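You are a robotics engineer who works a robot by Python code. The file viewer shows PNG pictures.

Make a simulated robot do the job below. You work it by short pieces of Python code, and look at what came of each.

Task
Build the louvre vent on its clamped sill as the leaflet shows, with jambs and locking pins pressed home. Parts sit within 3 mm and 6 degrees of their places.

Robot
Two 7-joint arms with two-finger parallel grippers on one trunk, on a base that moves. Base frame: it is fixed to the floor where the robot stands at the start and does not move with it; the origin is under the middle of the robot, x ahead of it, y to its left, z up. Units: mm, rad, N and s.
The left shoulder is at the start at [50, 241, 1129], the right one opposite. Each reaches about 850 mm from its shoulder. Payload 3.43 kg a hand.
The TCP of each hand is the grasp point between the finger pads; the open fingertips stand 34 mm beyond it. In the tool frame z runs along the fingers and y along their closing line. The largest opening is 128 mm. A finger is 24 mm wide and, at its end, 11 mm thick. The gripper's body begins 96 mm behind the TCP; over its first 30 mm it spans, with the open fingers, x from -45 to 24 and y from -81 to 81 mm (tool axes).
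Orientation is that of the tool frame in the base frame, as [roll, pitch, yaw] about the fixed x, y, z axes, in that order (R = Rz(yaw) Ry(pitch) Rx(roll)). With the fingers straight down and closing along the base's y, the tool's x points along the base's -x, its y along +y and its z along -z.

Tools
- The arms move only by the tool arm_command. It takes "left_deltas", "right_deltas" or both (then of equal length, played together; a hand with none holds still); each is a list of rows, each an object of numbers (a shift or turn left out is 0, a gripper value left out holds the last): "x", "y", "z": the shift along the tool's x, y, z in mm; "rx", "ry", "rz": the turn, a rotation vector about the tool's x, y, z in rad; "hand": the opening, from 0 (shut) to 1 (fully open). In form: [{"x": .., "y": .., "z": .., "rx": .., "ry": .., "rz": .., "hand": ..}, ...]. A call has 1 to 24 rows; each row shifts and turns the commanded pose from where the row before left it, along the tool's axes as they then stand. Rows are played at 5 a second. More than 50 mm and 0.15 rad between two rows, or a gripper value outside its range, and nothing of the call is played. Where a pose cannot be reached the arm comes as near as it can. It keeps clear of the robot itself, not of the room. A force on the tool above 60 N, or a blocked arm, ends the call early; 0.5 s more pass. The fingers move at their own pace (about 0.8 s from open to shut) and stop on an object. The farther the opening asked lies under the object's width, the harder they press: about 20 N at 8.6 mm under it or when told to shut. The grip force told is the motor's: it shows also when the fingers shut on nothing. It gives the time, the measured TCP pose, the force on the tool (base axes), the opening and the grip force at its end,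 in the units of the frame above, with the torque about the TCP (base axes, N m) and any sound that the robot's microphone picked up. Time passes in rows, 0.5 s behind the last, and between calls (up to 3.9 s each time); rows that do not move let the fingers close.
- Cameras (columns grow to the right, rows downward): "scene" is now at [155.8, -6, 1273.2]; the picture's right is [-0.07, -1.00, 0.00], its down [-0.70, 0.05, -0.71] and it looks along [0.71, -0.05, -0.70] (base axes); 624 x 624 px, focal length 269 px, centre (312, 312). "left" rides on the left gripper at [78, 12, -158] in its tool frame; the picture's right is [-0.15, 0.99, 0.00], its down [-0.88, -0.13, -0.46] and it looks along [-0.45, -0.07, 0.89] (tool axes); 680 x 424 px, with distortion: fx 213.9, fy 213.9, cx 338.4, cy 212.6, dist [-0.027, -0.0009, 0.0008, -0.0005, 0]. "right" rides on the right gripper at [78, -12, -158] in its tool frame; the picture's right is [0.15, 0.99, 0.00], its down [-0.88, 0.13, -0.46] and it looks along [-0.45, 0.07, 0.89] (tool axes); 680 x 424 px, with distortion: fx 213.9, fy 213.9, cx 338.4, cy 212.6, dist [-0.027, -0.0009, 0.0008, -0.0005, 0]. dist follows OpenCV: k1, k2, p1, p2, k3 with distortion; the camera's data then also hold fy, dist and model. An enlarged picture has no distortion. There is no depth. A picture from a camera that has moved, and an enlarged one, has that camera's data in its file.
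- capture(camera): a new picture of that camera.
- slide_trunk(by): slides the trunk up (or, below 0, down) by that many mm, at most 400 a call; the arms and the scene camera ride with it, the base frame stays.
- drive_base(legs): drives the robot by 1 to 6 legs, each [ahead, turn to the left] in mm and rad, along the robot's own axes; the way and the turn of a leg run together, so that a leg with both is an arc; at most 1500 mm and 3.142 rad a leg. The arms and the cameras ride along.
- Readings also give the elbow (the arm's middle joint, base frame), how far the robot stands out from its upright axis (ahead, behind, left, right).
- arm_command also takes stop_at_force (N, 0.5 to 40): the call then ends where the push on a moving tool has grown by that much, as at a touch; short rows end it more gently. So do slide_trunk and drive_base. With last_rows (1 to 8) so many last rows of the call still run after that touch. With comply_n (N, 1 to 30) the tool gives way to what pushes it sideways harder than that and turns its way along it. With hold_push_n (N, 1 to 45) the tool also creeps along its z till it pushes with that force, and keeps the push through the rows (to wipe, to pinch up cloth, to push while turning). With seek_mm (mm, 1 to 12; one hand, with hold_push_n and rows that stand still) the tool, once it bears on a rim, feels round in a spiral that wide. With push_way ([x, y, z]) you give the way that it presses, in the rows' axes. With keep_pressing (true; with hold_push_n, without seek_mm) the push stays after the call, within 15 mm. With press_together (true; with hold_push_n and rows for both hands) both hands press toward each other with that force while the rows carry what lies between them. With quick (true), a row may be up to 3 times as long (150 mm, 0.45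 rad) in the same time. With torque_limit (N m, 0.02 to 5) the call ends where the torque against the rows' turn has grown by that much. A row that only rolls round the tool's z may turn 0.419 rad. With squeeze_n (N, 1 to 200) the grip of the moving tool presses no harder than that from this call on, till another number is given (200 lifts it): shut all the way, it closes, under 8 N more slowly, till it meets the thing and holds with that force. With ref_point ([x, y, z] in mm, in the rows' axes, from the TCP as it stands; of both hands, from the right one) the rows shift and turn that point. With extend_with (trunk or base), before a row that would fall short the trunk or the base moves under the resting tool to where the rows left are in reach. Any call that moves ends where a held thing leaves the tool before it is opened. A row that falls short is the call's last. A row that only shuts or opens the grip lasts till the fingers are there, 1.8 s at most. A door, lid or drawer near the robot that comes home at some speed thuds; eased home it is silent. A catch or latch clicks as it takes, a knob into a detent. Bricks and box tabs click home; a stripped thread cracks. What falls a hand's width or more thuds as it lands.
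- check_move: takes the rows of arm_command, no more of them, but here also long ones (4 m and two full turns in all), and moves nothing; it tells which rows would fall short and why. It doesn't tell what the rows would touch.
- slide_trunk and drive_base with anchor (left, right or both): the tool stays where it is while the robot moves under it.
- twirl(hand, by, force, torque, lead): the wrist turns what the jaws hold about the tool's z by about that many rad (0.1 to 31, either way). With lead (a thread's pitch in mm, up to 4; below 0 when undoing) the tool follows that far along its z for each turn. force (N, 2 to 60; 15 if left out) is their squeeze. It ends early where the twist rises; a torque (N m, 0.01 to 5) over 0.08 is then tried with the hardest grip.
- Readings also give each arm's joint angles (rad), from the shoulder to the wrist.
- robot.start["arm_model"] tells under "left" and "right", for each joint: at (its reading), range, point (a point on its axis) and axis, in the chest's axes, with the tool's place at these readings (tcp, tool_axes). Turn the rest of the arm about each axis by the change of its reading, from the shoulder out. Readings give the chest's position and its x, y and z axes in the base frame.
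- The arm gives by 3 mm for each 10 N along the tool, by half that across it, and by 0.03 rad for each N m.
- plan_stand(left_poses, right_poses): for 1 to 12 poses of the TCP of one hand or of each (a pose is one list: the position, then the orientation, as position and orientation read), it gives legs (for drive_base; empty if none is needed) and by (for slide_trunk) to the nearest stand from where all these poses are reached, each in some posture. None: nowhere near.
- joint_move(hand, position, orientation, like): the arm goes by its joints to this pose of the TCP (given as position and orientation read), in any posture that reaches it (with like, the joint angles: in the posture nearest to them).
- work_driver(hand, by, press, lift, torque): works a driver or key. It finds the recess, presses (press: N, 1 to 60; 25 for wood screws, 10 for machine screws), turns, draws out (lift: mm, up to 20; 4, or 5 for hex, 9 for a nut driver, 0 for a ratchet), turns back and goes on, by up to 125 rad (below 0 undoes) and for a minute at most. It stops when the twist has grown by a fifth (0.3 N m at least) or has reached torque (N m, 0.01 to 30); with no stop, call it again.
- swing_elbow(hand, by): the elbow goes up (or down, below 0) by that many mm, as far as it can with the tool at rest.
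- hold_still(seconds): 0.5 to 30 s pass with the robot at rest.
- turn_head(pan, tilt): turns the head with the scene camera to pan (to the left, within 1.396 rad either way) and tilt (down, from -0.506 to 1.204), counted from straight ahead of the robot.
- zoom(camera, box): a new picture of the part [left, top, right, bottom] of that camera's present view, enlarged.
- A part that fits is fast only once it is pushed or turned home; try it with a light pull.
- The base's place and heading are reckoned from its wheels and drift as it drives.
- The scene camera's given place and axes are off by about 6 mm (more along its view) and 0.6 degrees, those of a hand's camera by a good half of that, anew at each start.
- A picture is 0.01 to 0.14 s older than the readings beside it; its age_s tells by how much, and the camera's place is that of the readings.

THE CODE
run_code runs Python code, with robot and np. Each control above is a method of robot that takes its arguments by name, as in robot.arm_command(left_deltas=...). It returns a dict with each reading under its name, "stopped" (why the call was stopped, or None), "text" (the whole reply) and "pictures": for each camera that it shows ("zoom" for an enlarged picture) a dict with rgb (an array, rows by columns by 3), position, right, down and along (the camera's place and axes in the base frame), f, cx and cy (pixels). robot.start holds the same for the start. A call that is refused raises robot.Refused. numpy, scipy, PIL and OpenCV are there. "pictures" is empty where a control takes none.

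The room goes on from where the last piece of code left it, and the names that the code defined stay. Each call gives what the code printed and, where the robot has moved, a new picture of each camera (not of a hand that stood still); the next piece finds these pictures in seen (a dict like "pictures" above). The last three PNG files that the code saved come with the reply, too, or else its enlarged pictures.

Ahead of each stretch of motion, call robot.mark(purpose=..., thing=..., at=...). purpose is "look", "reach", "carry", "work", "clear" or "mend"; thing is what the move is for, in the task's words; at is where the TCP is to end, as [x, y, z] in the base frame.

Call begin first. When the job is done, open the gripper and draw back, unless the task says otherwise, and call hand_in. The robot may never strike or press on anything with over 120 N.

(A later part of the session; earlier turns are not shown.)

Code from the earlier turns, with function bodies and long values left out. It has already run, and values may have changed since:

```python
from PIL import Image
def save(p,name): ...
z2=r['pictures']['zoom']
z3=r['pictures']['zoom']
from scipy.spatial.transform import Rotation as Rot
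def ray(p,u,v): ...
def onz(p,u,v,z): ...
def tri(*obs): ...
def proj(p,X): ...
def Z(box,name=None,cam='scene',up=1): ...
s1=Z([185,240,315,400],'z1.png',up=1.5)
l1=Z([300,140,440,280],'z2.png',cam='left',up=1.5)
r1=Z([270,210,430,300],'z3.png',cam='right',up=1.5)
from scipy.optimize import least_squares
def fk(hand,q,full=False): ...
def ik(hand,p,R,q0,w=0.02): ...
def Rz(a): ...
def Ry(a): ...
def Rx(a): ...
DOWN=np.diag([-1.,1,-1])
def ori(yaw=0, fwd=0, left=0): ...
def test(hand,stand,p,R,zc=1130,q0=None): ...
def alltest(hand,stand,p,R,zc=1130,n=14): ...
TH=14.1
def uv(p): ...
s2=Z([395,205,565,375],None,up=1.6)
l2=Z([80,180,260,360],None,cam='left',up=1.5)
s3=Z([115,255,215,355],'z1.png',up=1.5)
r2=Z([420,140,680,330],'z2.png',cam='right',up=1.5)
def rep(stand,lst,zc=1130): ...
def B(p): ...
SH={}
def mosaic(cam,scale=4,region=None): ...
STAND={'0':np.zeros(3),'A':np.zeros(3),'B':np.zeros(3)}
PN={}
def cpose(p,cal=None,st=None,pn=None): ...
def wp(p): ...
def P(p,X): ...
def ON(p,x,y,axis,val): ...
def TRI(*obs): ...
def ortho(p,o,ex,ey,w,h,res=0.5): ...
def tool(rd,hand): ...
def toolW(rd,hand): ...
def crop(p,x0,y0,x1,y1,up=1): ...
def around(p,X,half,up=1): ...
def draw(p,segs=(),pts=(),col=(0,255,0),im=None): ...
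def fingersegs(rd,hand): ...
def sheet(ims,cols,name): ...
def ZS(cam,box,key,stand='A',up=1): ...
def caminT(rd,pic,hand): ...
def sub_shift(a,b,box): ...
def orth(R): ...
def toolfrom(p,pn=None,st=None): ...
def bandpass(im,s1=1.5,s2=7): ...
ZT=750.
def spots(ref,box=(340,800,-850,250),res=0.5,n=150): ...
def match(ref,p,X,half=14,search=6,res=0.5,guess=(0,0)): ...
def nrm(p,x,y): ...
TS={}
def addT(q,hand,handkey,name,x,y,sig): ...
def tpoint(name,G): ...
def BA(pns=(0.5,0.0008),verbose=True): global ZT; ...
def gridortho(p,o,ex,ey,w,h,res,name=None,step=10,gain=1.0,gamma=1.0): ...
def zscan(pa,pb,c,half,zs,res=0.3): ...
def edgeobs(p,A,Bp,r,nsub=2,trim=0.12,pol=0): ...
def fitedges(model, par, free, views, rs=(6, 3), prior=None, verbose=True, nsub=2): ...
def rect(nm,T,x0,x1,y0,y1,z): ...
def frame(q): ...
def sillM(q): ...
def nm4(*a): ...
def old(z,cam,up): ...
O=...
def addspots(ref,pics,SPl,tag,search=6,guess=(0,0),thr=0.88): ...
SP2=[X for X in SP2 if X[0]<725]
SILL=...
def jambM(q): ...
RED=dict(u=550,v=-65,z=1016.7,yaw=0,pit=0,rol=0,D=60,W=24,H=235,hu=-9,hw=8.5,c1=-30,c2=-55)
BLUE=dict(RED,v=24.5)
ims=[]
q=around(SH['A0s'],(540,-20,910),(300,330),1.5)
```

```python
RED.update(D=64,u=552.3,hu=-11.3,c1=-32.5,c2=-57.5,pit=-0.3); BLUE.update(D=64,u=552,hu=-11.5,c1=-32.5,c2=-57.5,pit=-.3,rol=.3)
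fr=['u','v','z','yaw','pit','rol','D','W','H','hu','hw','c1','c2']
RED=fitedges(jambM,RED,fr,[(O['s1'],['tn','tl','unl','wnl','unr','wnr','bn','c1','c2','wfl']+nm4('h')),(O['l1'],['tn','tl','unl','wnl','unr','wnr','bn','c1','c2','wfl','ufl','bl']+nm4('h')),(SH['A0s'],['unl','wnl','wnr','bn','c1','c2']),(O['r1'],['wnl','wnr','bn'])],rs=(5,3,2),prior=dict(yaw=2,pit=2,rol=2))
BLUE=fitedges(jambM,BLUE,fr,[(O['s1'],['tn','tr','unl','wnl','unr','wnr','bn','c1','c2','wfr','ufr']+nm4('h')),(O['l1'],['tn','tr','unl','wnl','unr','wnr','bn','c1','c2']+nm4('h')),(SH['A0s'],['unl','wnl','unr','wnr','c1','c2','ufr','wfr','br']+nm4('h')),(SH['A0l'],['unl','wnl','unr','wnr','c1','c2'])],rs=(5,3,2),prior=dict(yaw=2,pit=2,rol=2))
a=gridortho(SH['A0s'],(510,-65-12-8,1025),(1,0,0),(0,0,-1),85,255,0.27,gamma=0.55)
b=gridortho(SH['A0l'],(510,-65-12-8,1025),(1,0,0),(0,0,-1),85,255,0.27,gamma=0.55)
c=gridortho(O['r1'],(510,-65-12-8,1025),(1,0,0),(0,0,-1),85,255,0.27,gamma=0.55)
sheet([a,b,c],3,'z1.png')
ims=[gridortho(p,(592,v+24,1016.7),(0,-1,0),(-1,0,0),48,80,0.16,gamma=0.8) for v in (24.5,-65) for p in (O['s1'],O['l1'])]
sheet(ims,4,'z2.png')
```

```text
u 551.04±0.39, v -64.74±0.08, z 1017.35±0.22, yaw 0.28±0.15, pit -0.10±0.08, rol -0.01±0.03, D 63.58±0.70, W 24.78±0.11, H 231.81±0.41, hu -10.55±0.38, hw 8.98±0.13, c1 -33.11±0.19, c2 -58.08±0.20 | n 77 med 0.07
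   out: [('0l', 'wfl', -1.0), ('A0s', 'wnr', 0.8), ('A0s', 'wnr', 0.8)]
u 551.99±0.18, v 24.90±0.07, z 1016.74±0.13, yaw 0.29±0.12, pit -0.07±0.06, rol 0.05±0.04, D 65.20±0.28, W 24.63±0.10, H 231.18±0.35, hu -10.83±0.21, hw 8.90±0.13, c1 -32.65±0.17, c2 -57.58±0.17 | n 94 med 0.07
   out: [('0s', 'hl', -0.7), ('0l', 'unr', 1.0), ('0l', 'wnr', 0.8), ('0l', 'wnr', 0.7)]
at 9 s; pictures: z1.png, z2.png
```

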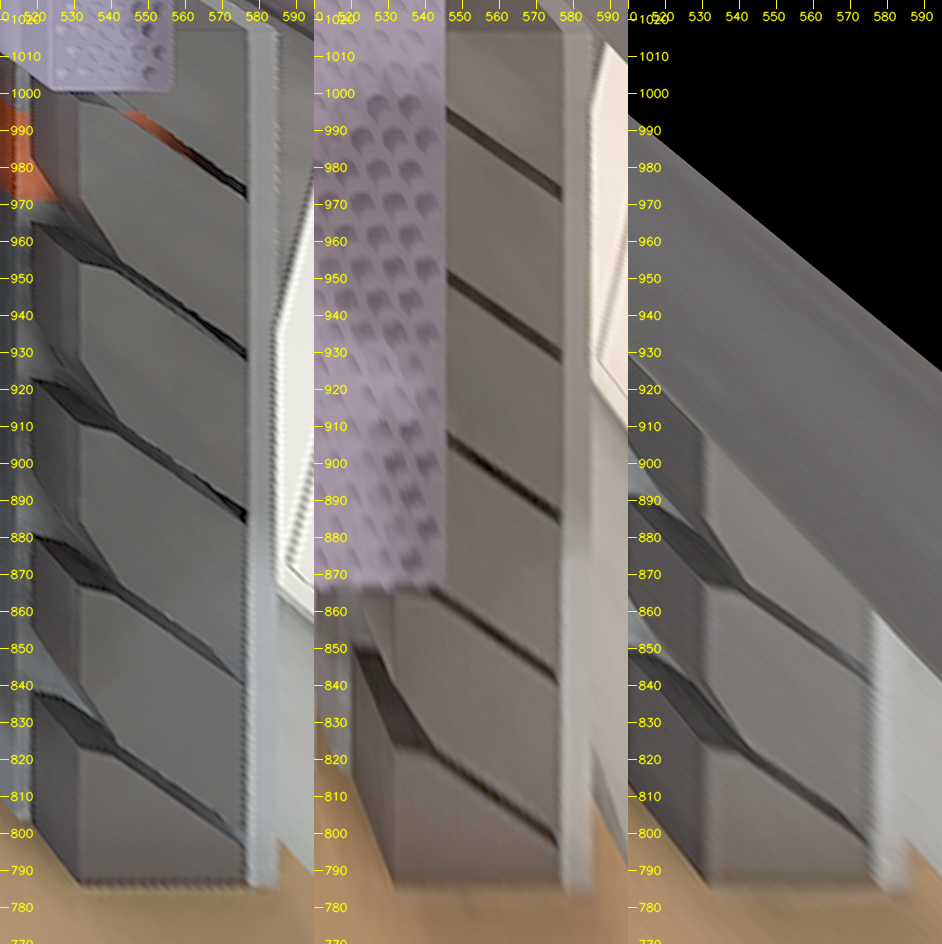

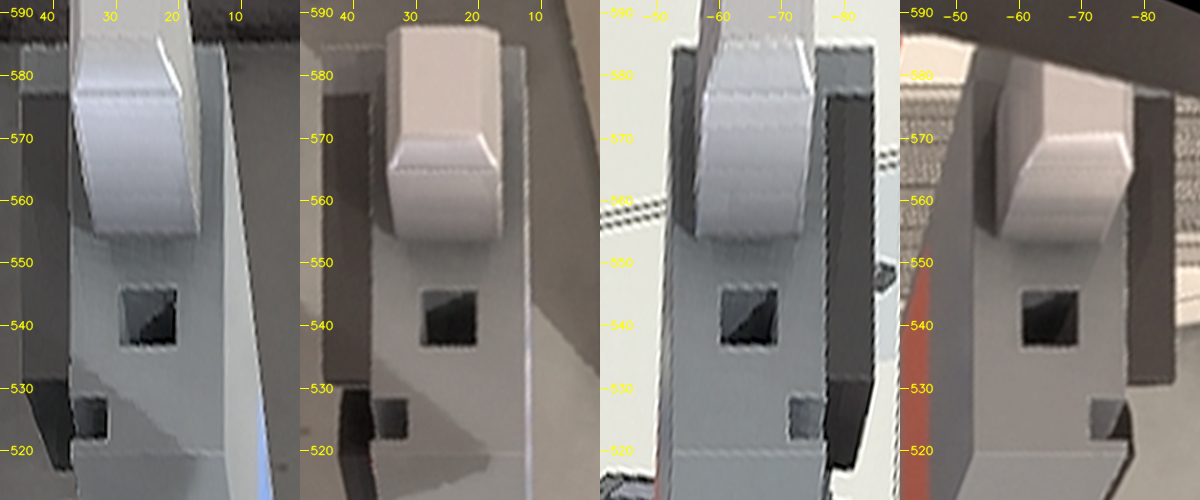

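```python
CUR='A'
def tag(p,cam,key=None):
    p=dict(p); p.update(cam=cam,stand=CUR,key=key)
    for k in ('position','right','down','along'): p[k]=np.array(p[k],float)
    p['cx']-=.5; p['cy']-=.5
    return p
LAST={}
def pose(hand):
    r=robot.capture(camera=hand); LAST['cap']=r
    return toolfrom(tag(r['pictures'][hand],hand),pn=np.zeros(6))
def toB(p):
    st=STAND[CUR]; return [float(round(x,1)) for x in Rz(TH-np.degrees(st[2]))@(np.array(p,float)-np.r_[st[:2],0])]
def RtoB(R): return [float(x) for x in Rot.from_matrix(Rz(TH-np.degrees(STAND[CUR][2]))@R).as_euler('xyz')]
def vW(f): return Rz(-TH+np.degrees(STAND[CUR][2]))@np.array(f,float)
GRIP={'left':1.0,'right':1.0}
def path(start,wps,g0,step=38,astep=0.125,ease=True,n=None):
    # wps: (pos,R or None,grip mm or None,blend mm)
    p0,R0=start; V=[np.r_[p0,0,0,0,g0]]; bl=[0]
    for w in wps:
        w=list(w)+[None]*(4-len(w))
        V.append(np.r_[w[0],V[-1][3:6] if w[1] is None else Rot.from_matrix(w[1]@R0.T).as_rotvec(),V[-1][6] if w[2] is None else w[2]/128]); bl.append(w[3] or 0)
    D=[V[0]]
    def lin(a,b): return [a+(b-a)*t for t in np.linspace(0,1,40)[1:]]
    for i in range(1,len(V)):
        if i<len(V)-1 and bl[i]>0:
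            la=np.linalg.norm(V[i][:3]-V[i-1][:3]); lb=np.linalg.norm(V[i+1][:3]-V[i][:3])
            a=V[i]+(V[i-1]-V[i])*min(.5 if i>1 else .9,bl[i]/max(la,1e-6)); b=V[i]+(V[i+1]-V[i])*min(.5 if i<len(V)-2 else .9,bl[i]/max(lb,1e-6))
            D+=lin(D[-1],a); D+=[(1-t)**2*a+2*t*(1-t)*V[i]+t*t*b for t in np.linspace(0,1,30)[1:]]
        else: D+=lin(D[-1],V[i])
    D=np.array(D); dd=np.diff(D,axis=0)
    c=np.r_[0,np.cumsum(np.maximum(np.linalg.norm(dd[:,:3],axis=1)/step,np.linalg.norm(dd[:,3:6],axis=1)/astep)+1e-9)]
    if n is None: n=int(np.ceil(c[-1]+(2 if ease and c[-1]>0.5 else 0)))
    n=max(n,1); w=np.ones(n)
    if ease and n>=3:
        w=np.minimum(1,np.minimum((np.arange(n)+.8)/2.4,(np.arange(n)[::-1]+.6)/2.6))
    s=np.cumsum(w)/w.sum()*c[-1]
    Q=np.stack([np.interp(s,c,D[:,j]) for j in range(7)],1)
    return [(q[:3],Rot.from_rotvec(q[3:6]).as_matrix()@R0,q[6]) for q in Q]
def rows(start,pts,grip=True):
    p,R=start; out=[]
    for q,Q,g in pts:
        d=R.T@(q-p); rv=Rot.from_matrix(R.T@Q).as_rotvec()
        row=dict(zip(('x','y','z','rx','ry','rz'),[float(a) for a in np.r_[d,rv]]))
        if grip: row['hand']=float(np.clip(g,0,1))
        out.append(row); p,R=q,Q
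    return out
def show(r,hands):
    print('t',r.get('time_s'),'stopped:',r['stopped'])
    for h in hands:
        p,R=pose(h); print(' ',h,'TCP',p,'ypr',Rot.from_matrix(R@DOWN).as_euler('zyx',degrees=True),'F',vW(r[h+'_force']),'M',vW(r[h+'_moment']),'w',r[h+'_gripper_width'],'gf',r[h+'_gripper_force'],'q',np.array(r[h+'_joint angles']))
    known=('time_s','left_','right_','trunk travel','robot x','stands out','chest axes','head pan')
    for l in r['text'].split('\n'):
        if not l.startswith(known): print('  |',l)
def plan(hand,wps,**k):
    st=pose(hand); rw=rows(st,path(st,wps,GRIP[hand],**k),grip=any(len(w)>2 and w[2] is not None for w in wps)); return rw
def run(hand,rw,quiet=False,**kw):
    for i in range(0,len(rw),24):
        r=robot.arm_command(**{hand+'_deltas':rw[i:i+24]},**kw)
        for x in rw[i:i+24]:
            if 'hand' in x: GRIP[hand]=x['hand']
        if r['stopped']: break
    LAST['r']=r
    if not quiet: show(r,[hand])
    return r
def chk(hand,rw): print(len(rw),'rows:',robot.check_move(**{hand+'_deltas':rw[:24]})['text'][:600])
def mark(purpose,thing,p): robot.mark(purpose=purpose,thing=thing,at=toB(p))
print(pose('left'),pose('right')[0]); print(LAST['cap'].keys())
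ST=(*(Rz(-TH)@[69.1,-282.3,0])[:2],-0.1); print(ST)
rep(ST,[('left','red pick',(552,-69,972),ori(0,20)),('left','red put',(507,-131,1005),ori(0,20)),('left','blue pick',(552,29,972),ori(0,20)),('left','blue put',(507,-396,1015),ori(0,20)),('left','blue put0',(507,-396,1015),ori(0,0))])
RJ=ori(0.2,20); GR=np.array([552.5,-68.8,972.]); 
rw=plan('left',[(GR-RJ[:,2]*105+[0,0,8],RJ,64,40),(GR-RJ[:,2]*70,RJ,64)]); chk('left',rw)
```

```text
(array([ 430.6 , -208.16, 1114.07]), array([[-1.,  0.,  0.],
       [ 0.,  1., -0.],
       [-0., -0., -1.]])) [ 260.36 -446.97 1141.31]
dict_keys(['stopped', 'text', 'taken', 'pictures'])
(np.float64(-1.754361571018147), np.float64(-290.6286672292982), -0.1)
stand (np.float64(-1.754361571018147), np.float64(-290.6286672292982), -0.1) 1130
  red pick       [ 1.82  0.8  -1.7   1.72 -1.67  1.38 -2.2 ] 0.0 0.0 0.63 [275. 449.  54. 473. 222.  64.]
  red put        [ 1.95  0.69 -1.73  1.85 -1.59  1.43 -1.98] 0.0 0.0 0.58 [284. 424.  90. 428. 160.  97.]
  blue pick      [ 1.77  1.01 -1.64  1.69 -1.67  1.39 -2.45] 0.0 0.0 0.55 [228. 493.  35. 472. 320.  64.]
  blue put       [ 1.95 -0.13 -1.71  1.22 -1.49  1.45 -1.8 ] 0.0 0.0 0.27 [ 334.  181.  110.  428. -105.  107.]
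  blue put0      [ 1.88 -0.29 -1.69  0.7  -1.23  1.67 -2.15] 0.0 0.0 0.11 [ 329.  134.   86.  509. -104.  121.]
8 rows: every row is in reach
at 9 s; pictures: scene
```

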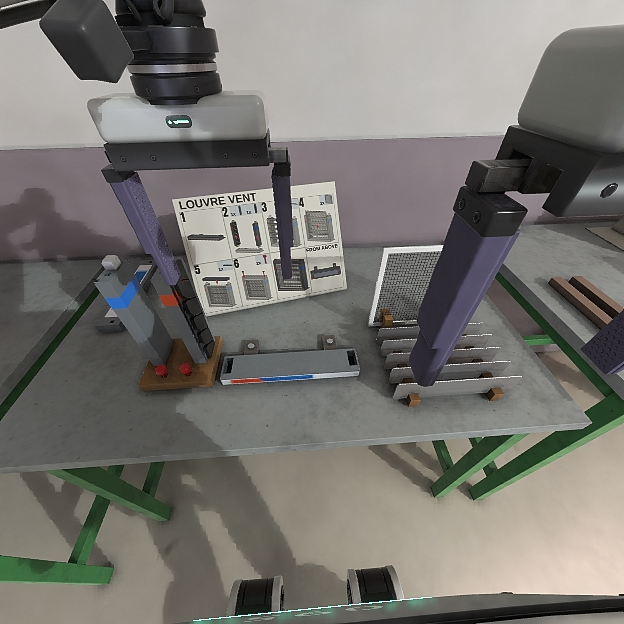

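```python
mark('reach','red jamb',GR)
rw=plan('left',[(GR-RJ[:,2]*108+[0,0,8],RJ,64,45),(GR,RJ,64)]); chk('left',rw)
r=run('left',rw)
```

```text
10 rows: every row is in reach
t 11.6 stopped: None
  left TCP [553.12 -68.77 972.4 ] ypr [ -0.   -19.79  -0.17] F [-0.34  0.7  -0.2 ] M [ 0.01 -0.01  0.01] w 64.2 gf 0.0 q [ 1.81  0.79 -1.7   1.71 -1.67  1.39 -2.21]
  | left joints allow a turn about the tool's z of: [0.698, -5.236]
  | chest position: [68.4, -281.8, 1130.0]
at 12 s; pictures: scene, left
```

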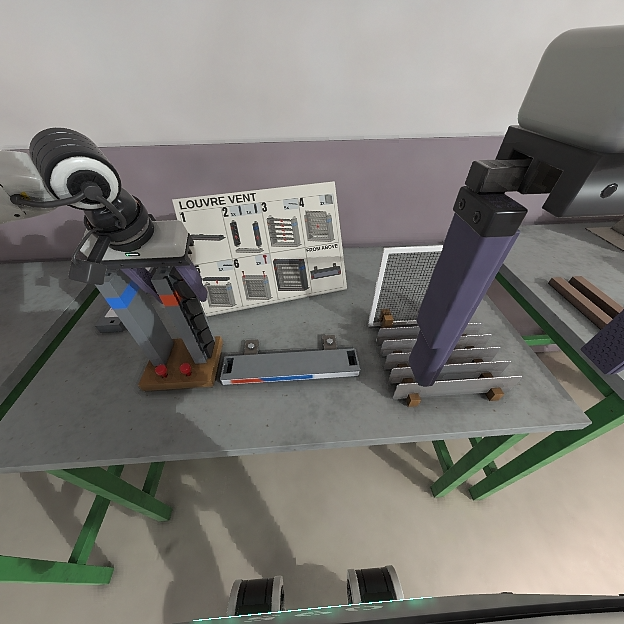

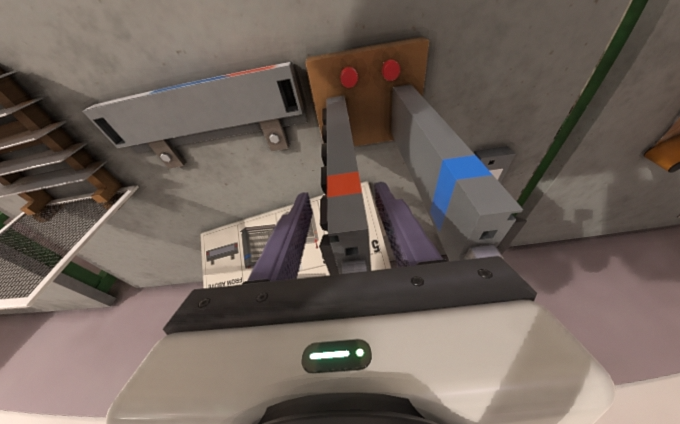

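```python
def shot(key,cam,scale=4,region=None):
    p=mosaic(cam,scale,region); p.update(stand=CUR,key=key); SH[key]=p; return p
shot('A1l','left',3,(0,0,600,290))
print(addspots(SH['A0s'],[SH['A1l']],SP2,'b',4))
inf=BA()
def refit():
    global SILL
    SILL=fitedges(sillM,SILL,list(SILL),[(SH['A0s'],nm4('L','R')+['sf','sl','sr']),(SH['A0l'],nm4('L')+['Rn','Rl','Rr','sf','sl']),(SH['A0r'],nm4('R')),(SH['A1l'],nm4('L','R')+['sf'])],rs=(3,2.5))
refit()
RED=fitedges(jambM,RED,fr,[(O['s1'],['tn','tl','unl','wnl','unr','wnr','bn','c1','c2','wfl']+nm4('h')),(O['l1'],['tn','tl','unl','wnl','unr','wnr','bn','c1','c2','ufl','bl']+nm4('h')),(SH['A0s'],['unl','wnl','bn','c1','c2']),(SH['A1l'],['unl','unr','wnl','wnr','bn','c1','c2','tn']+nm4('h'))],rs=(5,3,2),prior=dict(yaw=2,pit=2,rol=2))
BLUE=fitedges(jambM,BLUE,fr,[(O['s1'],['tn','tr','unl','wnl','unr','wnr','bn','c1','c2','wfr','ufr']+nm4('h')),(O['l1'],['tn','tr','unl','wnl','bn','c1','c2']+nm4('h')),(SH['A0s'],['unl','wnl','unr','wnr','c1','c2','ufr','wfr','br']+nm4('h')),(SH['A0l'],['unl','wnl','unr','wnr','c1','c2']),(SH['A1l'],['unl','unr','wnl','wnr','bn','c1','c2','tn','wfr']+nm4('h'))],rs=(5,3,2),prior=dict(yaw=2,pit=2,rol=2))
q=crop(SH['A1l'],700,50,1600,850,1.2); Image.fromarray(draw(q,list(jambM(RED).values())+list(jambM(BLUE).values())+list(sillM(SILL).values()))).save('z1.png')
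print(toolfrom(SH['A1l'])[0])
```

```text
86
scene [-4.5  -4.37 -4.74] [ 0.36 -0.51  0.35] sd [0.52 0.6  0.73] [0.04 0.05 0.05]
left [-2.95 -3.19 -6.12] [ 0.12 -0.45  0.05] sd [0.18 0.31 0.59] [0.04 0.04 0.04]
right [2.49 0.61 7.67] [ 0.22 -0.05  0.37] sd [0.18 0.31 0.58] [0.04 0.04 0.04]
ZT 761.21 +- 0.75 {'tx': 11.63, 'tx0': -0.0, 'ty': 0.7, 'tz': 33.8, 'sx': 23.58, 'sz': -104.98, 'sa': 53.15, 'sb': 29.15, 'sy': -0.01} {'0': array([-7.01,  4.16,  0.24])}
  0l [-0.33  0.52  0.26] [-0.13 -0.65 -0.54] [(42, 0.14)]
  0r [ 0.29 -0.1   0.2 ] [ 0.18 -0.48  0.14] [(47, 0.07)]
  0s [ 0.04 -0.42 -0.11] [-0.   -0.59 -0.06] [(79, 0.1)]
  A0l [ 0.32  0.23 -0.16] [-0.16  0.36  0.51] [(133, 0.08)]
  A0r [ 0.28 -0.24 -0.17] [-0.24  0.08 -0.51] [(118, 0.06)]
  A0s [-0.13  0.43  0.14] [-0.07  0.54  0.07] [(159, 0.1)]
  A1l [-0.47 -0.42 -0.15] [ 0.46  0.81 -0.28] [(86, 0.07)]
u 508.69±0.10, v -263.50±0.04, z 786.16±0.13, yaw -0.01±0.03, sn -35.00±10.00, sf 25.80±0.14, L 298.88±0.19, ml 40.57±0.13, mw 17.73±0.09, d 273.91±0.10 | n 66 med 0.08
   out: []
u 551.90±0.39, v -64.26±0.07, z 1017.19±0.19, yaw 0.16±0.13, pit 0.03±0.08, rol 0.04±0.03, D 63.98±0.75, W 24.76±0.09, H 231.50±0.42, hu -10.57±0.39, hw 8.99±0.12, c1 -33.00±0.19, c2 -57.97±0.20 | n 91 med 0.08
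   out: [('0s', 'tl', 0.5)]
u 552.88±0.16, v 25.66±0.07, z 1016.75±0.11, yaw 0.24±0.11, pit -0.02±0.06, rol 0.06±0.04, D 65.42±0.27, W 24.64±0.09, H 231.63±0.32, hu -10.97±0.19, hw 8.96±0.11, c1 -32.82±0.16, c2 -57.79±0.16 | n 116 med 0.08
   out: [('0s', 'hl', -0.7)]
[552.47 -69.02 972.15]
at 12 s; pictures: z1.png
```

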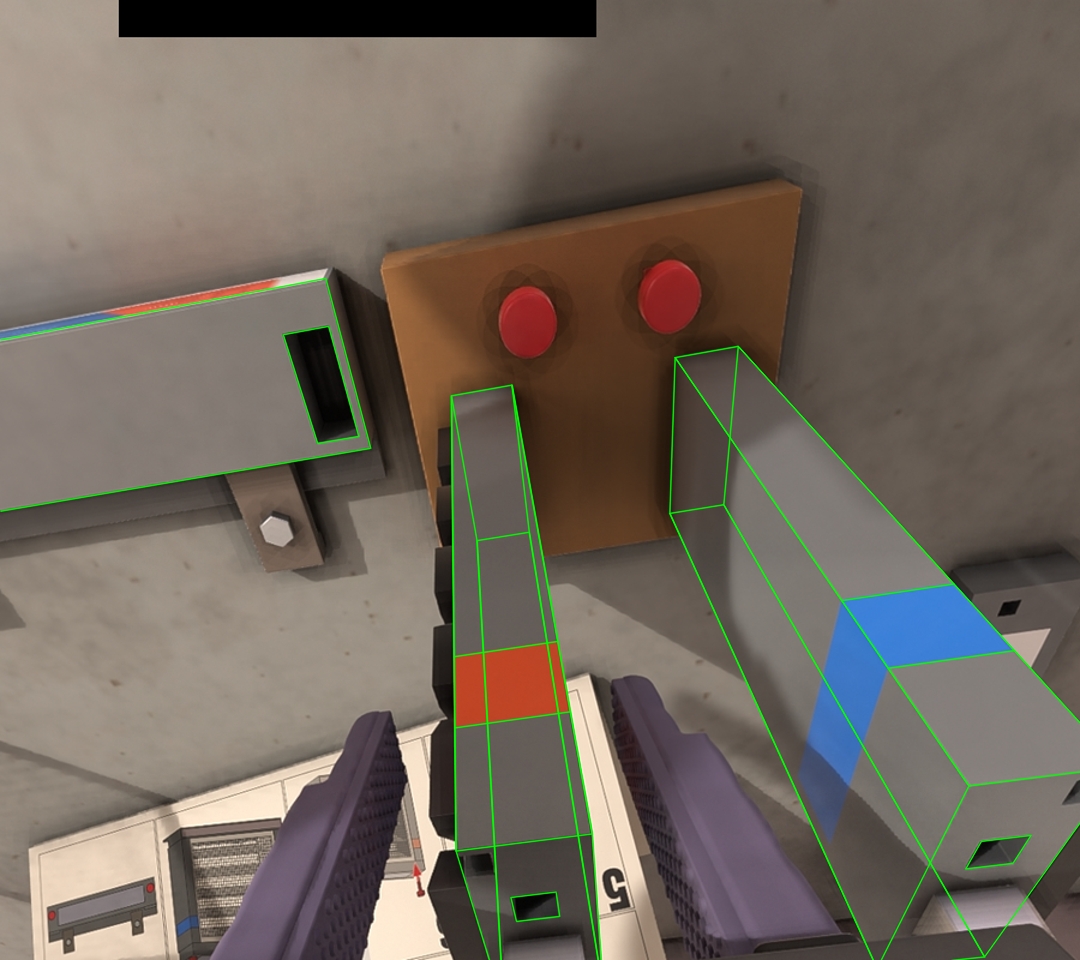

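```python
def grip(hand,mm,n=1,**kw):
    return run(hand,[{'hand':float(mm/128)}]*n,**kw)
r=grip('left',0)
p,R=pose('left'); P_red0=(p,R)
tg=p+[-45.6,-62.3,34]
mark('carry','red jamb',tg-[0,0,33])
rw=plan('left',[(p+[0,0,46],None,None,16),(tg+[0,0,10],None,None,12),(tg,None)],step=16); chk('left',rw)
r=run('left',rw)
```

```text
t 12.9 stopped: None
  left TCP [553.88 -68.84 970.53] ypr [  0.09 -19.73   0.03] F [ 0.53  0.48 -1.4 ] M [ 0.06  0.02 -0.01] w 32.9 gf 20.0 q [ 1.81  0.79 -1.7   1.72 -1.67  1.39 -2.2 ]
  | left joints allow a turn about the tool's z of: [0.698, -5.236]
  | chest position: [68.5, -281.7, 1130.0]
10 rows: every row is in reach
t 15.3 stopped: None
  left TCP [ 507.52 -131.27 1005.45] ypr [  0.09 -19.73  -0.04] F [ 0.17 -0.15 -2.9 ] M [-0.   -0.01 -0.02] w 32.9 gf 20.4 q [ 1.91  0.7  -1.67  1.85 -1.61  1.48 -1.99]
  | left joints allow a turn about the tool's z of: [0.873, -4.887]
  | chest position: [68.6, -282.2, 1127.6]
at 15 s; pictures: scene, left
```

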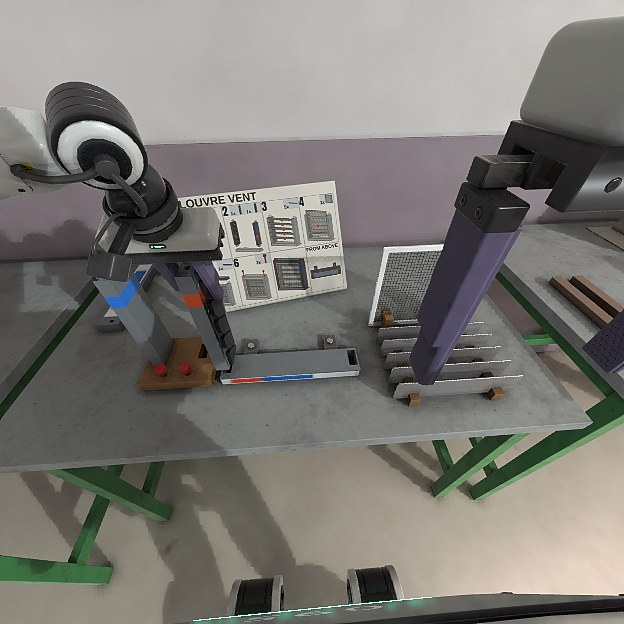

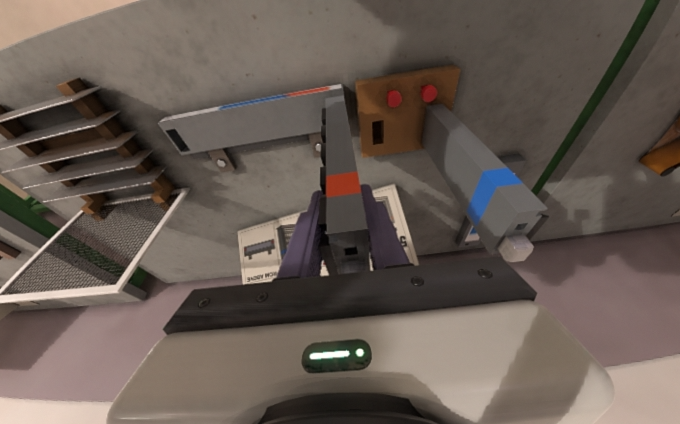

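```python
REF=[(SH['A0s'],SP2)]
def locate(p,search=4,pns=(1.0,0.0015),verbose=True,refs=None):
    k=p['key']; PN[k]=np.zeros(6); X=[];Y=[]; H,W=p['rgb'].shape[:2]
    for ref,sp in (refs or REF):
        cs=P(p,sp); o,C=cpose(p)
        for x,c in zip(sp,cs):
            if not(20<c[0]<W-20 and 20<c[1]<H-20) or (x-o)@C[:,2]<0: continue
            x=ON(ref,*P(ref,x)[0],2,ZT)
            m=match(ref,p,x,search=search)
            if m and m[1]>0.85: X.append(x); Y.append(nrm(p,*P(p,m[0])[0]))
    if len(X)<5: print(k,'only',len(X),'spots'); return
    X=np.array(X);Y=np.array(Y)
    def f(x):
        o,C=cpose(p,pn=x); c=(X-o)@C; return np.r_[((c[:,:2]-Y*c[:,2:])/0.25).ravel(),x/np.repeat(pns,3)]
    s=least_squares(f,np.zeros(6),loss='soft_l1',x_scale=np.repeat(pns,3)); PN[k]=s.x
    if verbose: print(k,len(X),'spots, pn',s.x[:3],s.x[3:]*1e3,'med res %.2f'%(0.25*np.median(np.abs(s.fun[:-6]))))
SP2[:]=[ON(SH['A0s'],*P(SH['A0s'],x)[0],2,ZT) for x in SP2]
shot('A2s','scene',4,(120,230,430,450)); shot('A2l','left',3,(100,20,560,280)); shot('A2r','right',4,(290,150,620,290))
for k in ('A2s','A2l','A2r'): locate(SH[k])
J=dict(RED,u=RED['u']-45.6,v=RED['v']-62.3,z=RED['z']+34,D=65.4); J['u']+=0.7
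ims=[draw(around(SH['A2s'],(500,-126,910),(200,300),1.5),list(jambM(J).values())+list(sillM(SILL).values())),draw(around(SH['A2l'],(490,-126,930),(150,220),2),list(jambM(J).values()))]
sheet(ims,2,'z1.png')
ims=[gridortho(SH[k],(600,-30,781.2),(0,-1,0),(-1,0,0),70,90,0.15) for k in ('A2s','A2l')]
sheet(ims,2,'z2.png')
Image.fromarray(around(SH['A2r'],(500,-126,830),150,3)['rgb']).save('z3.png')
```

```text
A2s 84 spots, pn [0.05 0.38 0.13] [-0.02  0.67 -0.19] med res 0.04
A2l 79 spots, pn [-0.53 -0.56  0.18] [ 0.57 -0.03 -1.16] med res 0.10
A2r 106 spots, pn [ 0.26 -0.21 -0.25] [-0.15  0.21 -0.82] med res 0.04
at 15 s; pictures: z1.png, z2.png, z3.png
```

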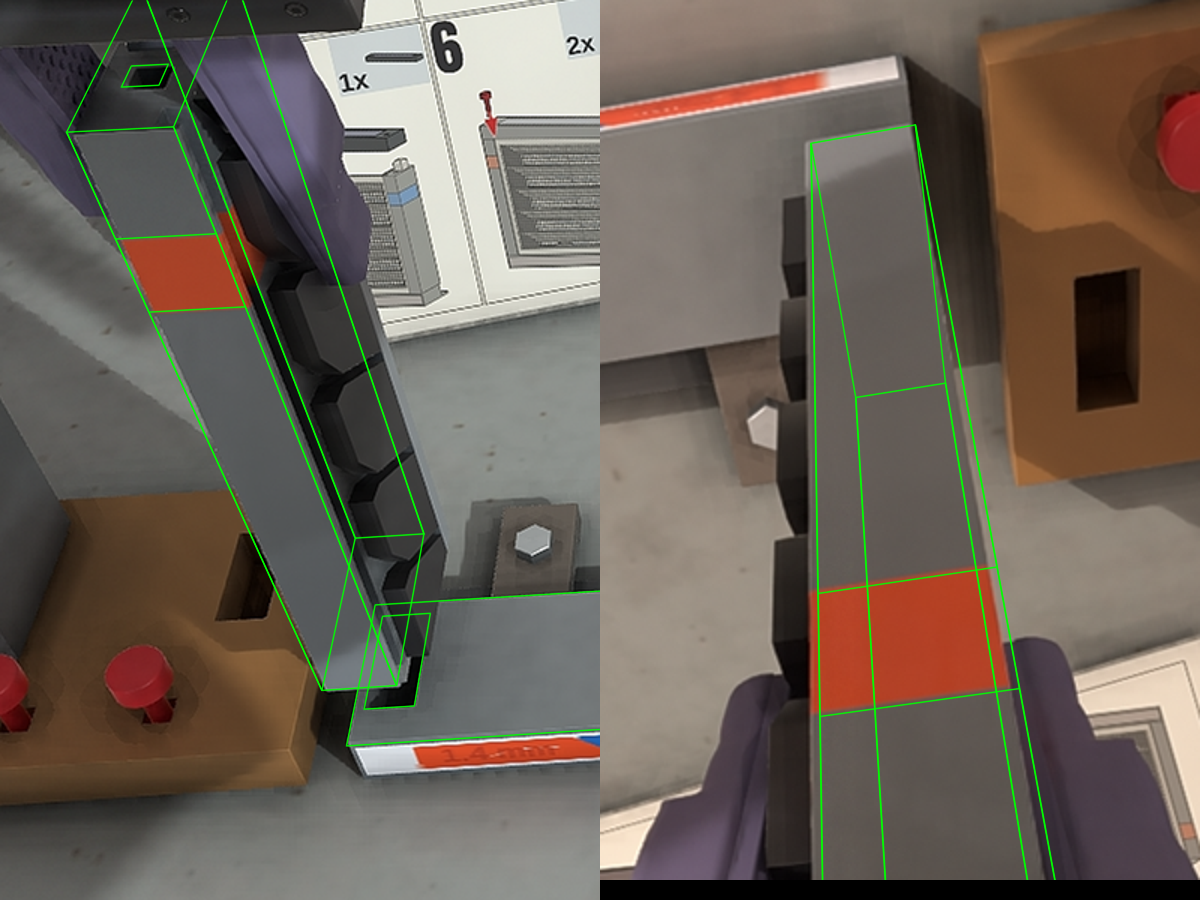

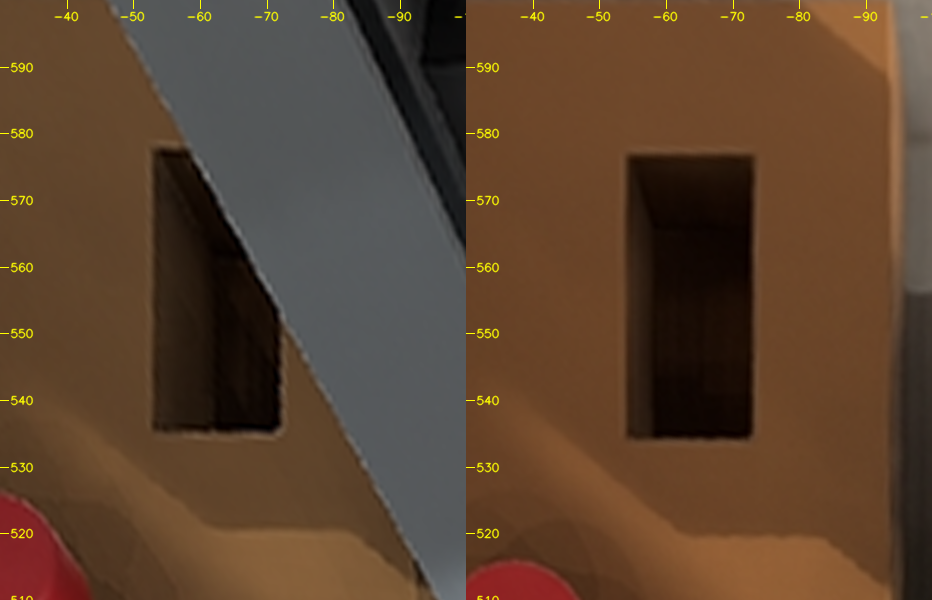

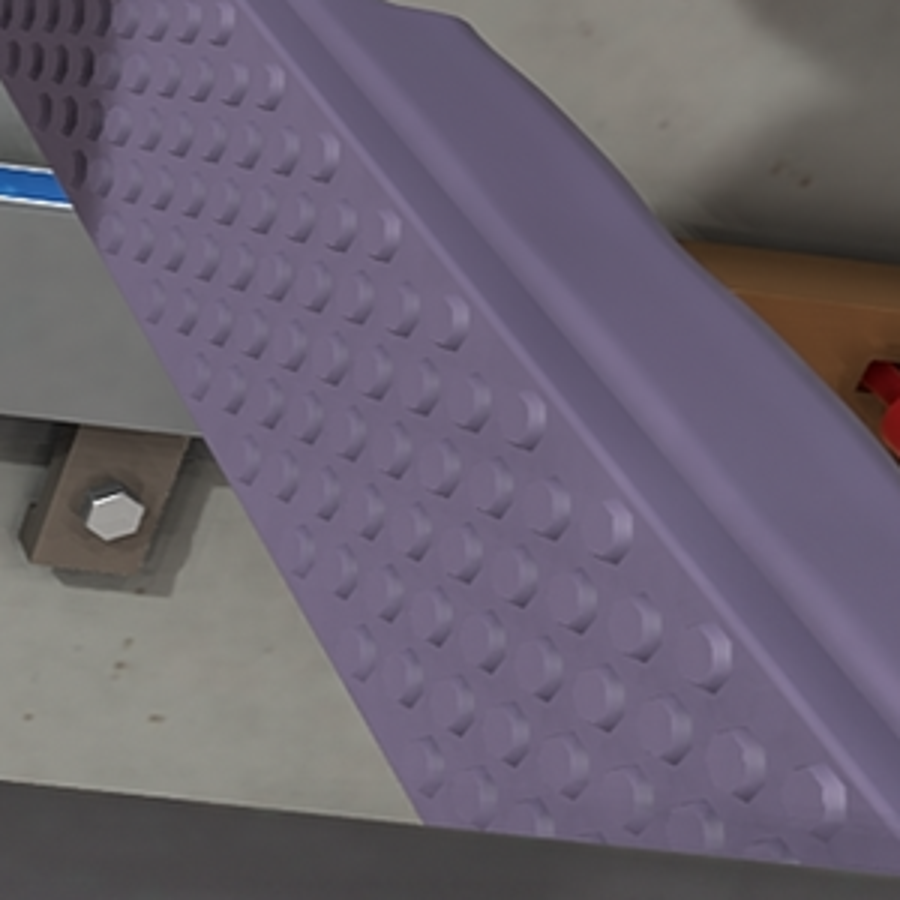

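```python
print(addspots(SH['A0s'],[SH['A2l'],SH['A2s'],SH['A2r']],SP2,'b',3))
inf=BA(pns=(0.15,0.0002))
print(inf['t'].round(2).T)
```

```text
265
scene [-5.   -4.53 -5.23] [ 0.39 -0.47  0.38] sd [0.23 0.36 0.38] [0.02 0.02 0.02]
left [-2.75 -2.91 -6.44] [ 0.09 -0.5   0.1 ] sd [0.13 0.27 0.4 ] [0.02 0.02 0.02]
right [2.7  0.92 7.27] [ 0.2  -0.11  0.43] sd [0.14 0.26 0.4 ] [0.02 0.02 0.02]
ZT 761.57 +- 0.48 {'tx': 11.62, 'tx0': -0.04, 'ty': 0.7, 'tz': 33.23, 'sx': 23.6, 'sz': -105.59, 'sa': 53.03, 'sb': 29.09, 'sy': 0.08} {'0': array([-6.34,  4.2 ,  0.25])}
  0l [-0.17  0.28  0.19] [ 0.14 -0.02 -0.21] [(42, 0.22)]
  0r [0.01 0.12 0.11] [ 0.15 -0.12  0.31] [(47, 0.09)]
  0s [ 0.16 -0.4  -0.14] [-0.34 -0.12 -0.23] [(79, 0.12)]
  A0l [ 0.29  0.32 -0.24] [-0.01 -0.15  0.77] [(133, 0.12)]
  A0r [ 0.16 -0.06 -0.2 ] [-0.27 -0.1  -0.  ] [(118, 0.07)]
  A0s [-0.15  0.22  0.1 ] [0.19 0.12 0.19] [(169, 0.11)]
  A1l [-0.04 -0.15 -0.34] [-0.05  0.21  0.13] [(86, 0.08)]
  A2l [-0.1  -0.2   0.43] [ 0.18 -0.02 -0.7 ] [(78, 0.1)]
  A2r [-0.06 -0.25  0.06] [ 0.09  0.17 -0.39] [(104, 0.07)]
  A2s [-0.1   0.13  0.05] [0.12 0.07 0.04] [(83, 0.08)]
[[-0.14  0.11 -0.21  0.03 -0.15 -0.16  0.    0.05 -0.25 -0.24  0.09 -0.48 -0.37 -0.   -0.03 -0.08  0.    0.04 -0.04  0.    0.05 -0.06 -0.04 -0.09
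  -0.14]
 [-0.01 -0.22 -0.17  0.39  0.12 -0.64 -0.28 -0.13  0.26  0.11 -0.59  0.1  -0.25  0.12  0.05 -0.05 -0.05  0.12 -0.04 -0.01 -0.05  0.16  0.18  0.09
   0.13]]
at 15 s; pictures: none, as the robot has not moved
```

```python
inf=BA(pns=(0.4,0.0006),verbose=False); SP2[:]=[ON(SH['A0s'],*P(SH['A0s'],x)[0],2,ZT) for x in SP2]; print(ZT)
refit()
J.update(W=24.7,H=231.5,c1=-32.9,c2=-57.9,hu=-11.0,hw=9)
J=fitedges(jambM,J,['u','v','z','yaw','pit','rol'],[(SH['A2s'],['unl','wnl','unr','wnr','bn','c1','c2']+nm4('h')),(SH['A2l'],['unl','wnl','unr','wnr','bn','c1','c2','tn']+nm4('h'))],rs=(6,3,2),prior=dict(yaw=.5,pit=2,rol=2))
JD=65.4; TEN=-JD/2+34.1
print('tenon tip',frame(J)(TEN,0,-231.5-20),'mortise',frame(SILL)(0,SILL['d']/2,0))
Image.fromarray(around(SH['A2s'],(500,-126,800),100,4)['rgb']).save('z1.png')
print(pose('left')[0],toolfrom(SH['A2l'])[0])
```

```text
761.0354955506865
u 509.18±0.10, v -263.39±0.04, z 786.10±0.14, yaw -0.02±0.03, sn -35.00±10.00, sf 25.82±0.14, L 298.95±0.19, ml 40.58±0.13, mw 17.73±0.09, d 273.99±0.10 | n 66 med 0.09
   out: []
u 507.71±0.22, v -127.14±0.18, z 1050.33±0.18, yaw 0.73±0.46, pit 0.15±0.05, rol 0.01±0.07 | n 46 med 0.08
   out: [('A2s', 'unr', 0.8), ('A2s', 'unr', 0.7), ('A2s', 'wnr', 0.8), ('A2s', 'wnr', 0.8)]
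tenon tip [ 508.45 -127.08  798.83] mortise [ 509.23 -126.4   786.1 ]
[ 507.52 -131.27 1005.45] [ 507.12 -131.44 1005.95]
at 15 s; pictures: z1.png
```

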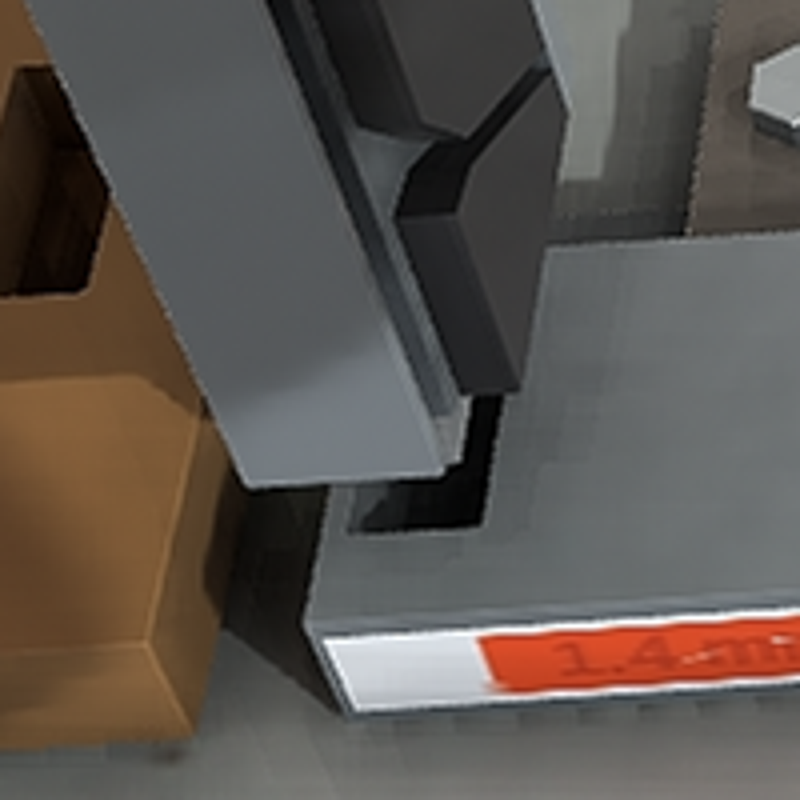

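```python
p,R=pose('left'); Pj=p.copy()
rw=plan('left',[(p+[0.8,0.7,-7],None),(p+[0.8,0.7,-36],None)],step=5,ease=False)
r=run('left',rw,stop_at_force=12)
print('down',pose('left')[0]-Pj)
```

```text
t 17.3 stopped: None
  left TCP [ 506.95 -131.81  970.75] ypr [  0.04 -19.7    0.07] F [-0.02  0.32  0.2 ] M [-0.03 -0.03  0.  ] w 33.0 gf 20.0 q [ 1.84  0.71 -1.7   1.88 -1.68  1.42 -1.96]
  | left joints allow a turn about the tool's z of: [1.047, -4.887]
  | chest position: [68.5, -282.2, 1127.6]
down [ -0.57  -0.53 -34.71]
at 17 s; pictures: scene, left
```

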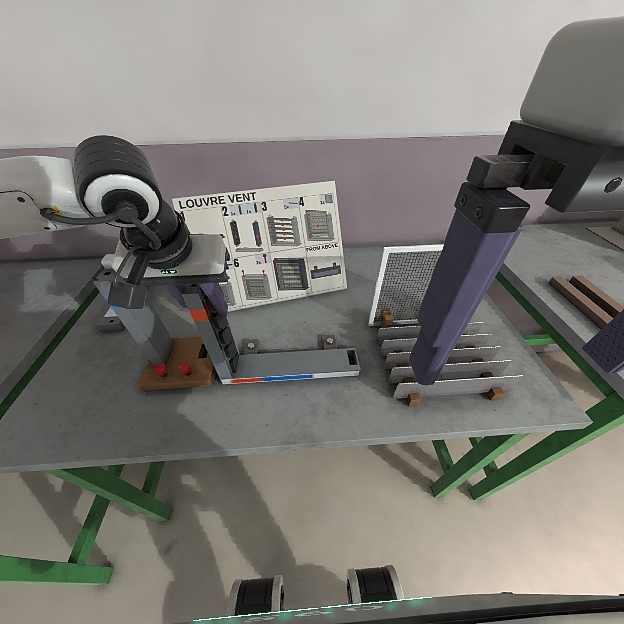

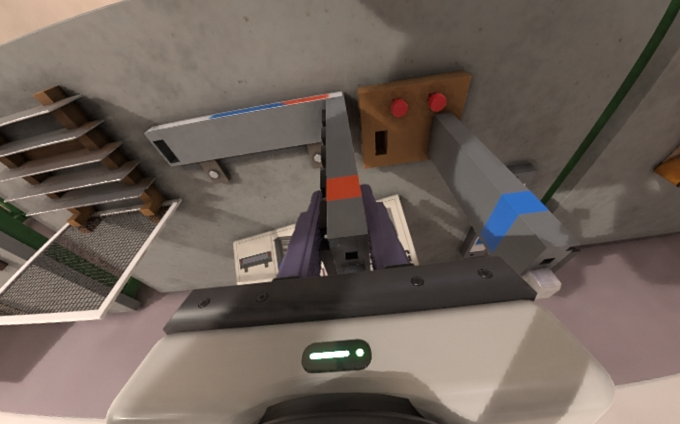

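```python
shot('A3s','scene',4,(150,250,400,440)); shot('A3l','left',3,(200,20,460,280))
for k in ('A3s','A3l'): locate(SH[k])
J2=dict(J,z=J['z']-31,yaw=0,pit=0)
J2=fitedges(jambM,J2,['u','v','z','yaw','pit','rol'],[(SH['A3s'],['unl','wnl','bn','c1','c2']),(SH['A3l'],['unl','wnl','unr','wnr','bn','c1','c2','tn']+nm4('h'))],rs=(12,6,3,2),prior=dict(yaw=.5,pit=2,rol=2))
print('shoulder gap',J2['z']-231.5-SILL['z'])
ims=[draw(around(SH['A3s'],(500,-126,880),(200,300),1.5),list(jambM(J2).values())),draw(around(SH['A3l'],(490,-126,930),(150,220),2),list(jambM(J2).values()))]
sheet(ims,2,'z1.png')
Image.fromarray(around(SH['A3s'],(500,-126,800),100,4)['rgb']).save('z2.png')
```

```text
A3s 76 spots, pn [-0.21  0.18 -0.02] [ 0.25 -0.02  0.11] med res 0.04
A3l 29 spots, pn [ 0.33  1.17 -0.09] [ 0.22 -0.6   0.13] med res 0.13
u 509.59±0.35, v -126.76±0.20, z 1017.50±0.33, yaw -0.09±0.40, pit 0.69±0.09, rol 0.06±0.07 | n 34 med 0.17
   out: [('A3s', 'wnl', 0.6), ('A3s', 'bn', 1.0), ('A3s', 'bn', 1.0)]
shoulder gap -0.09536214486490735
at 17 s; pictures: z1.png, z2.png
```

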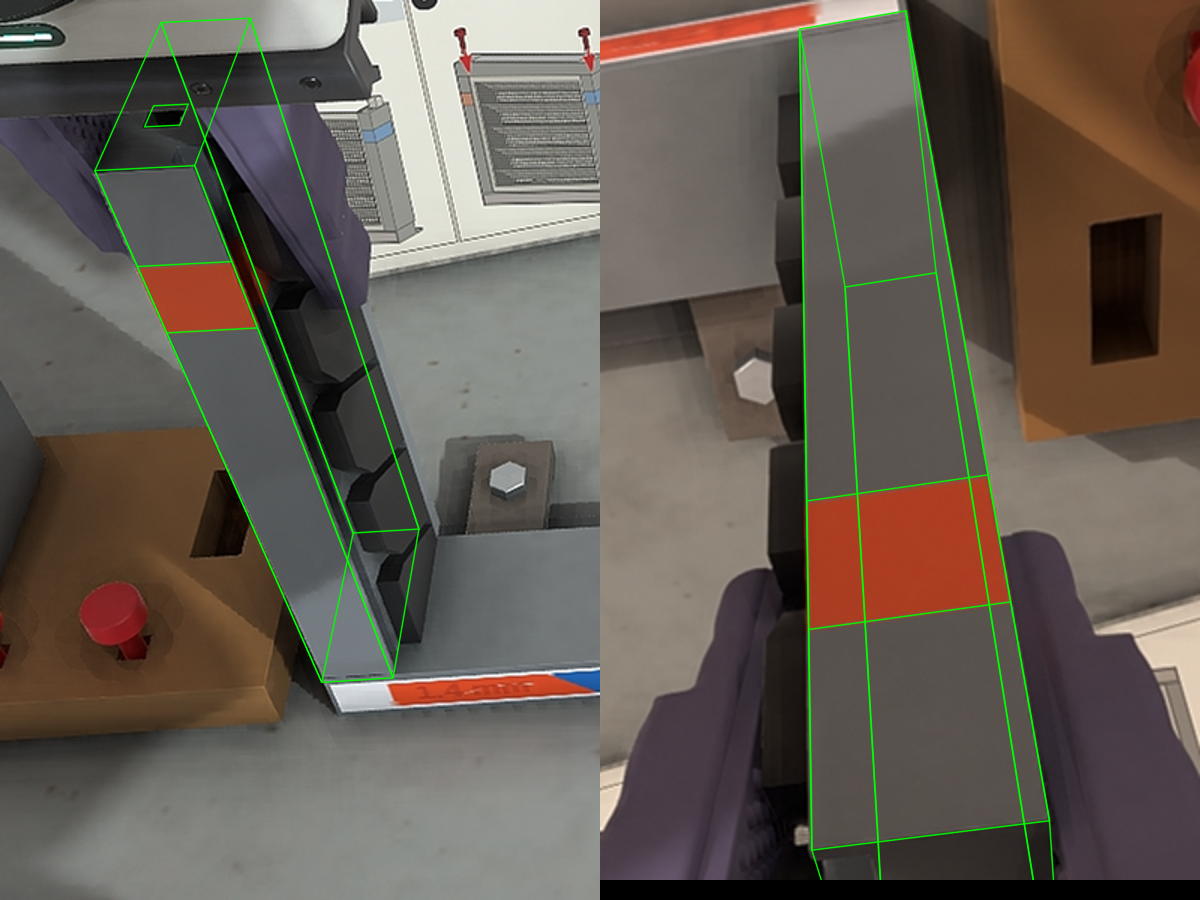

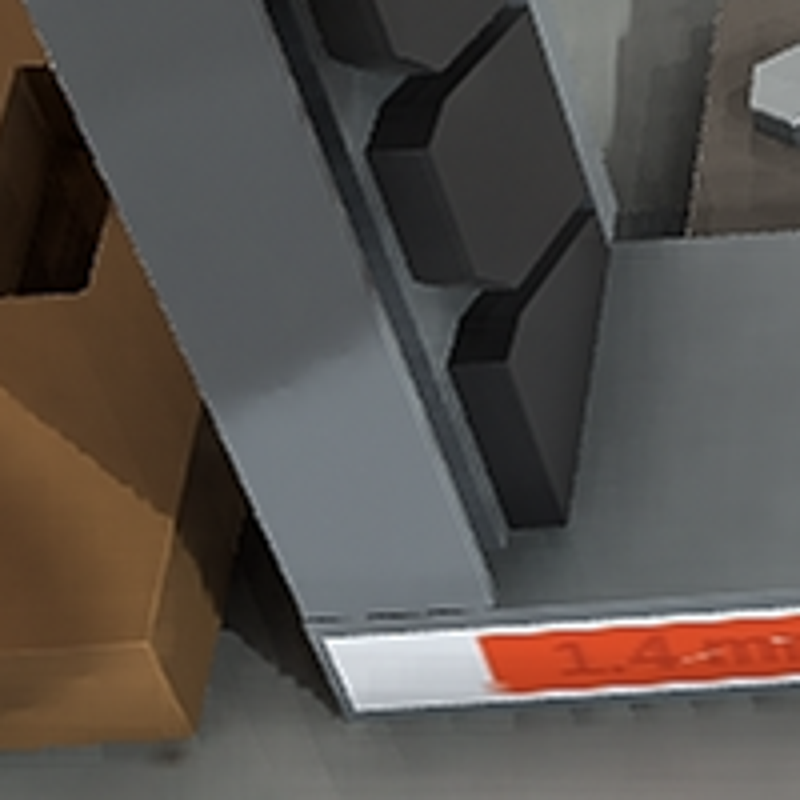

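```python
p,R=pose('left'); Pj=p.copy()
mark('work','red jamb',p-[0,0,2])
rw=plan('left',[(p+[0,0,-12],None)],step=3,ease=False)
r=run('left',rw,stop_at_force=32)
print('down',pose('left')[0]-Pj); print(r['text'])
```

```text
t 18.7 stopped: None
  left TCP [ 508.92 -130.12  967.25] ypr [  0.08 -20.32   0.04] F [-2.86  2.57 17.  ] M [-0.29  0.02 -0.05] w 33.0 gf 19.8 q [ 1.84  0.71 -1.7   1.88 -1.69  1.41 -1.95]
  | left joints allow a turn about the tool's z of: [1.047, -4.887]
  | chest position: [67.9, -282.6, 1126.6]
  | heard: snap
down [ 1.98  1.68 -3.49]
time_s: 18.7
left_position: [523.9, -2.5, 967.5]
left_orientation: [-3.141, 0.353, -2.896]
left_force: [-3.4, 1.8, 17.0]
left_moment: [-0.29, -0.05, -0.05]
left_gripper_width: 33.0
left_gripper_force: 19.8
left_joint angles: [1.836, 0.709, -1.703, 1.881, -1.693, 1.412, -1.953]
left_elbow: [246.2, 204.9, 1191.0]
right_position: [360.9, -371.5, 1141.8]
right_orientation: [3.141, 0.0, -2.895]
right_force: [-0.4, -0.2, 0.2]
right_moment: [-0.01, 0.0, -0.03]
right_gripper_width: 127.9
right_gripper_force: 0.0
right_joint angles: [-0.241, 2.464, 1.04, 2.101, -0.539, 1.536, -2.028]
right_elbow: [288.3, -663.3, 1370.9]
left joints allow a turn about the tool's z of: [1.047, -4.887]
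trunk travel left (down, up): [-300.0, 101.0]
robot x, y, heading: [72.0, -284.9, 0.243]
stands out: [532.0, 280.0, 490.0, 492.0]
chest position: [67.9, -282.6, 1126.6]
chest axes: [[0.9701, 0.2426, 0.0016], [-0.2426, 0.9701, 0.0001], [-0.0016, -0.0005, 1.0]]
head pan, tilt: [-0.07, 0.775]
heard: snap
at 19 s; pictures: scene
```

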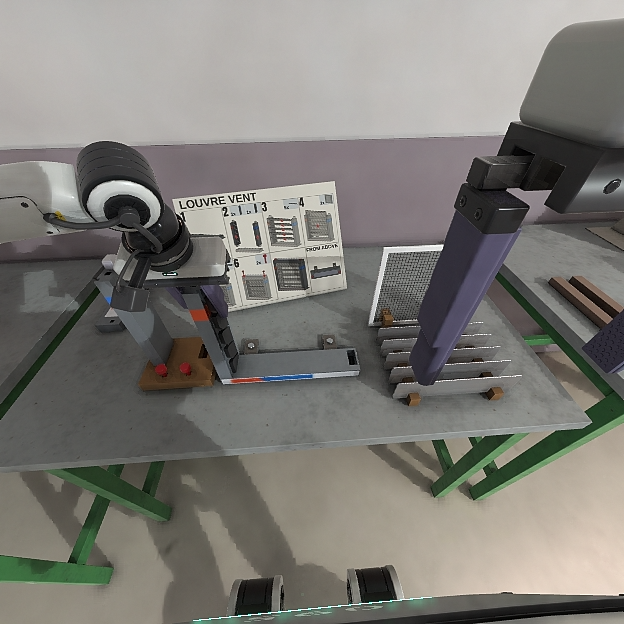

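```python
p,R=pose('left'); Pj=p.copy()
rw=plan('left',[(p+[0,0,11.5],None)],step=4,ease=False)
r=run('left',rw)
print('moved',pose('left')[0]-Pj)
```

```text
t 19.6 stopped: None
  left TCP [ 508.97 -130.02  967.25] ypr [  0.07 -20.32   0.01] F [-1.33 -0.8  -5.8 ] M [-0.01 -0.35  0.03] w 32.8 gf 20.2 q [ 1.85  0.71 -1.72  1.89 -1.69  1.4  -1.95]
  | left joints allow a turn about the tool's z of: [1.047, -4.887]
  | chest position: [69.1, -281.8, 1128.9]
moved [0.04 0.11 0.  ]
at 20 s; pictures: scene
```

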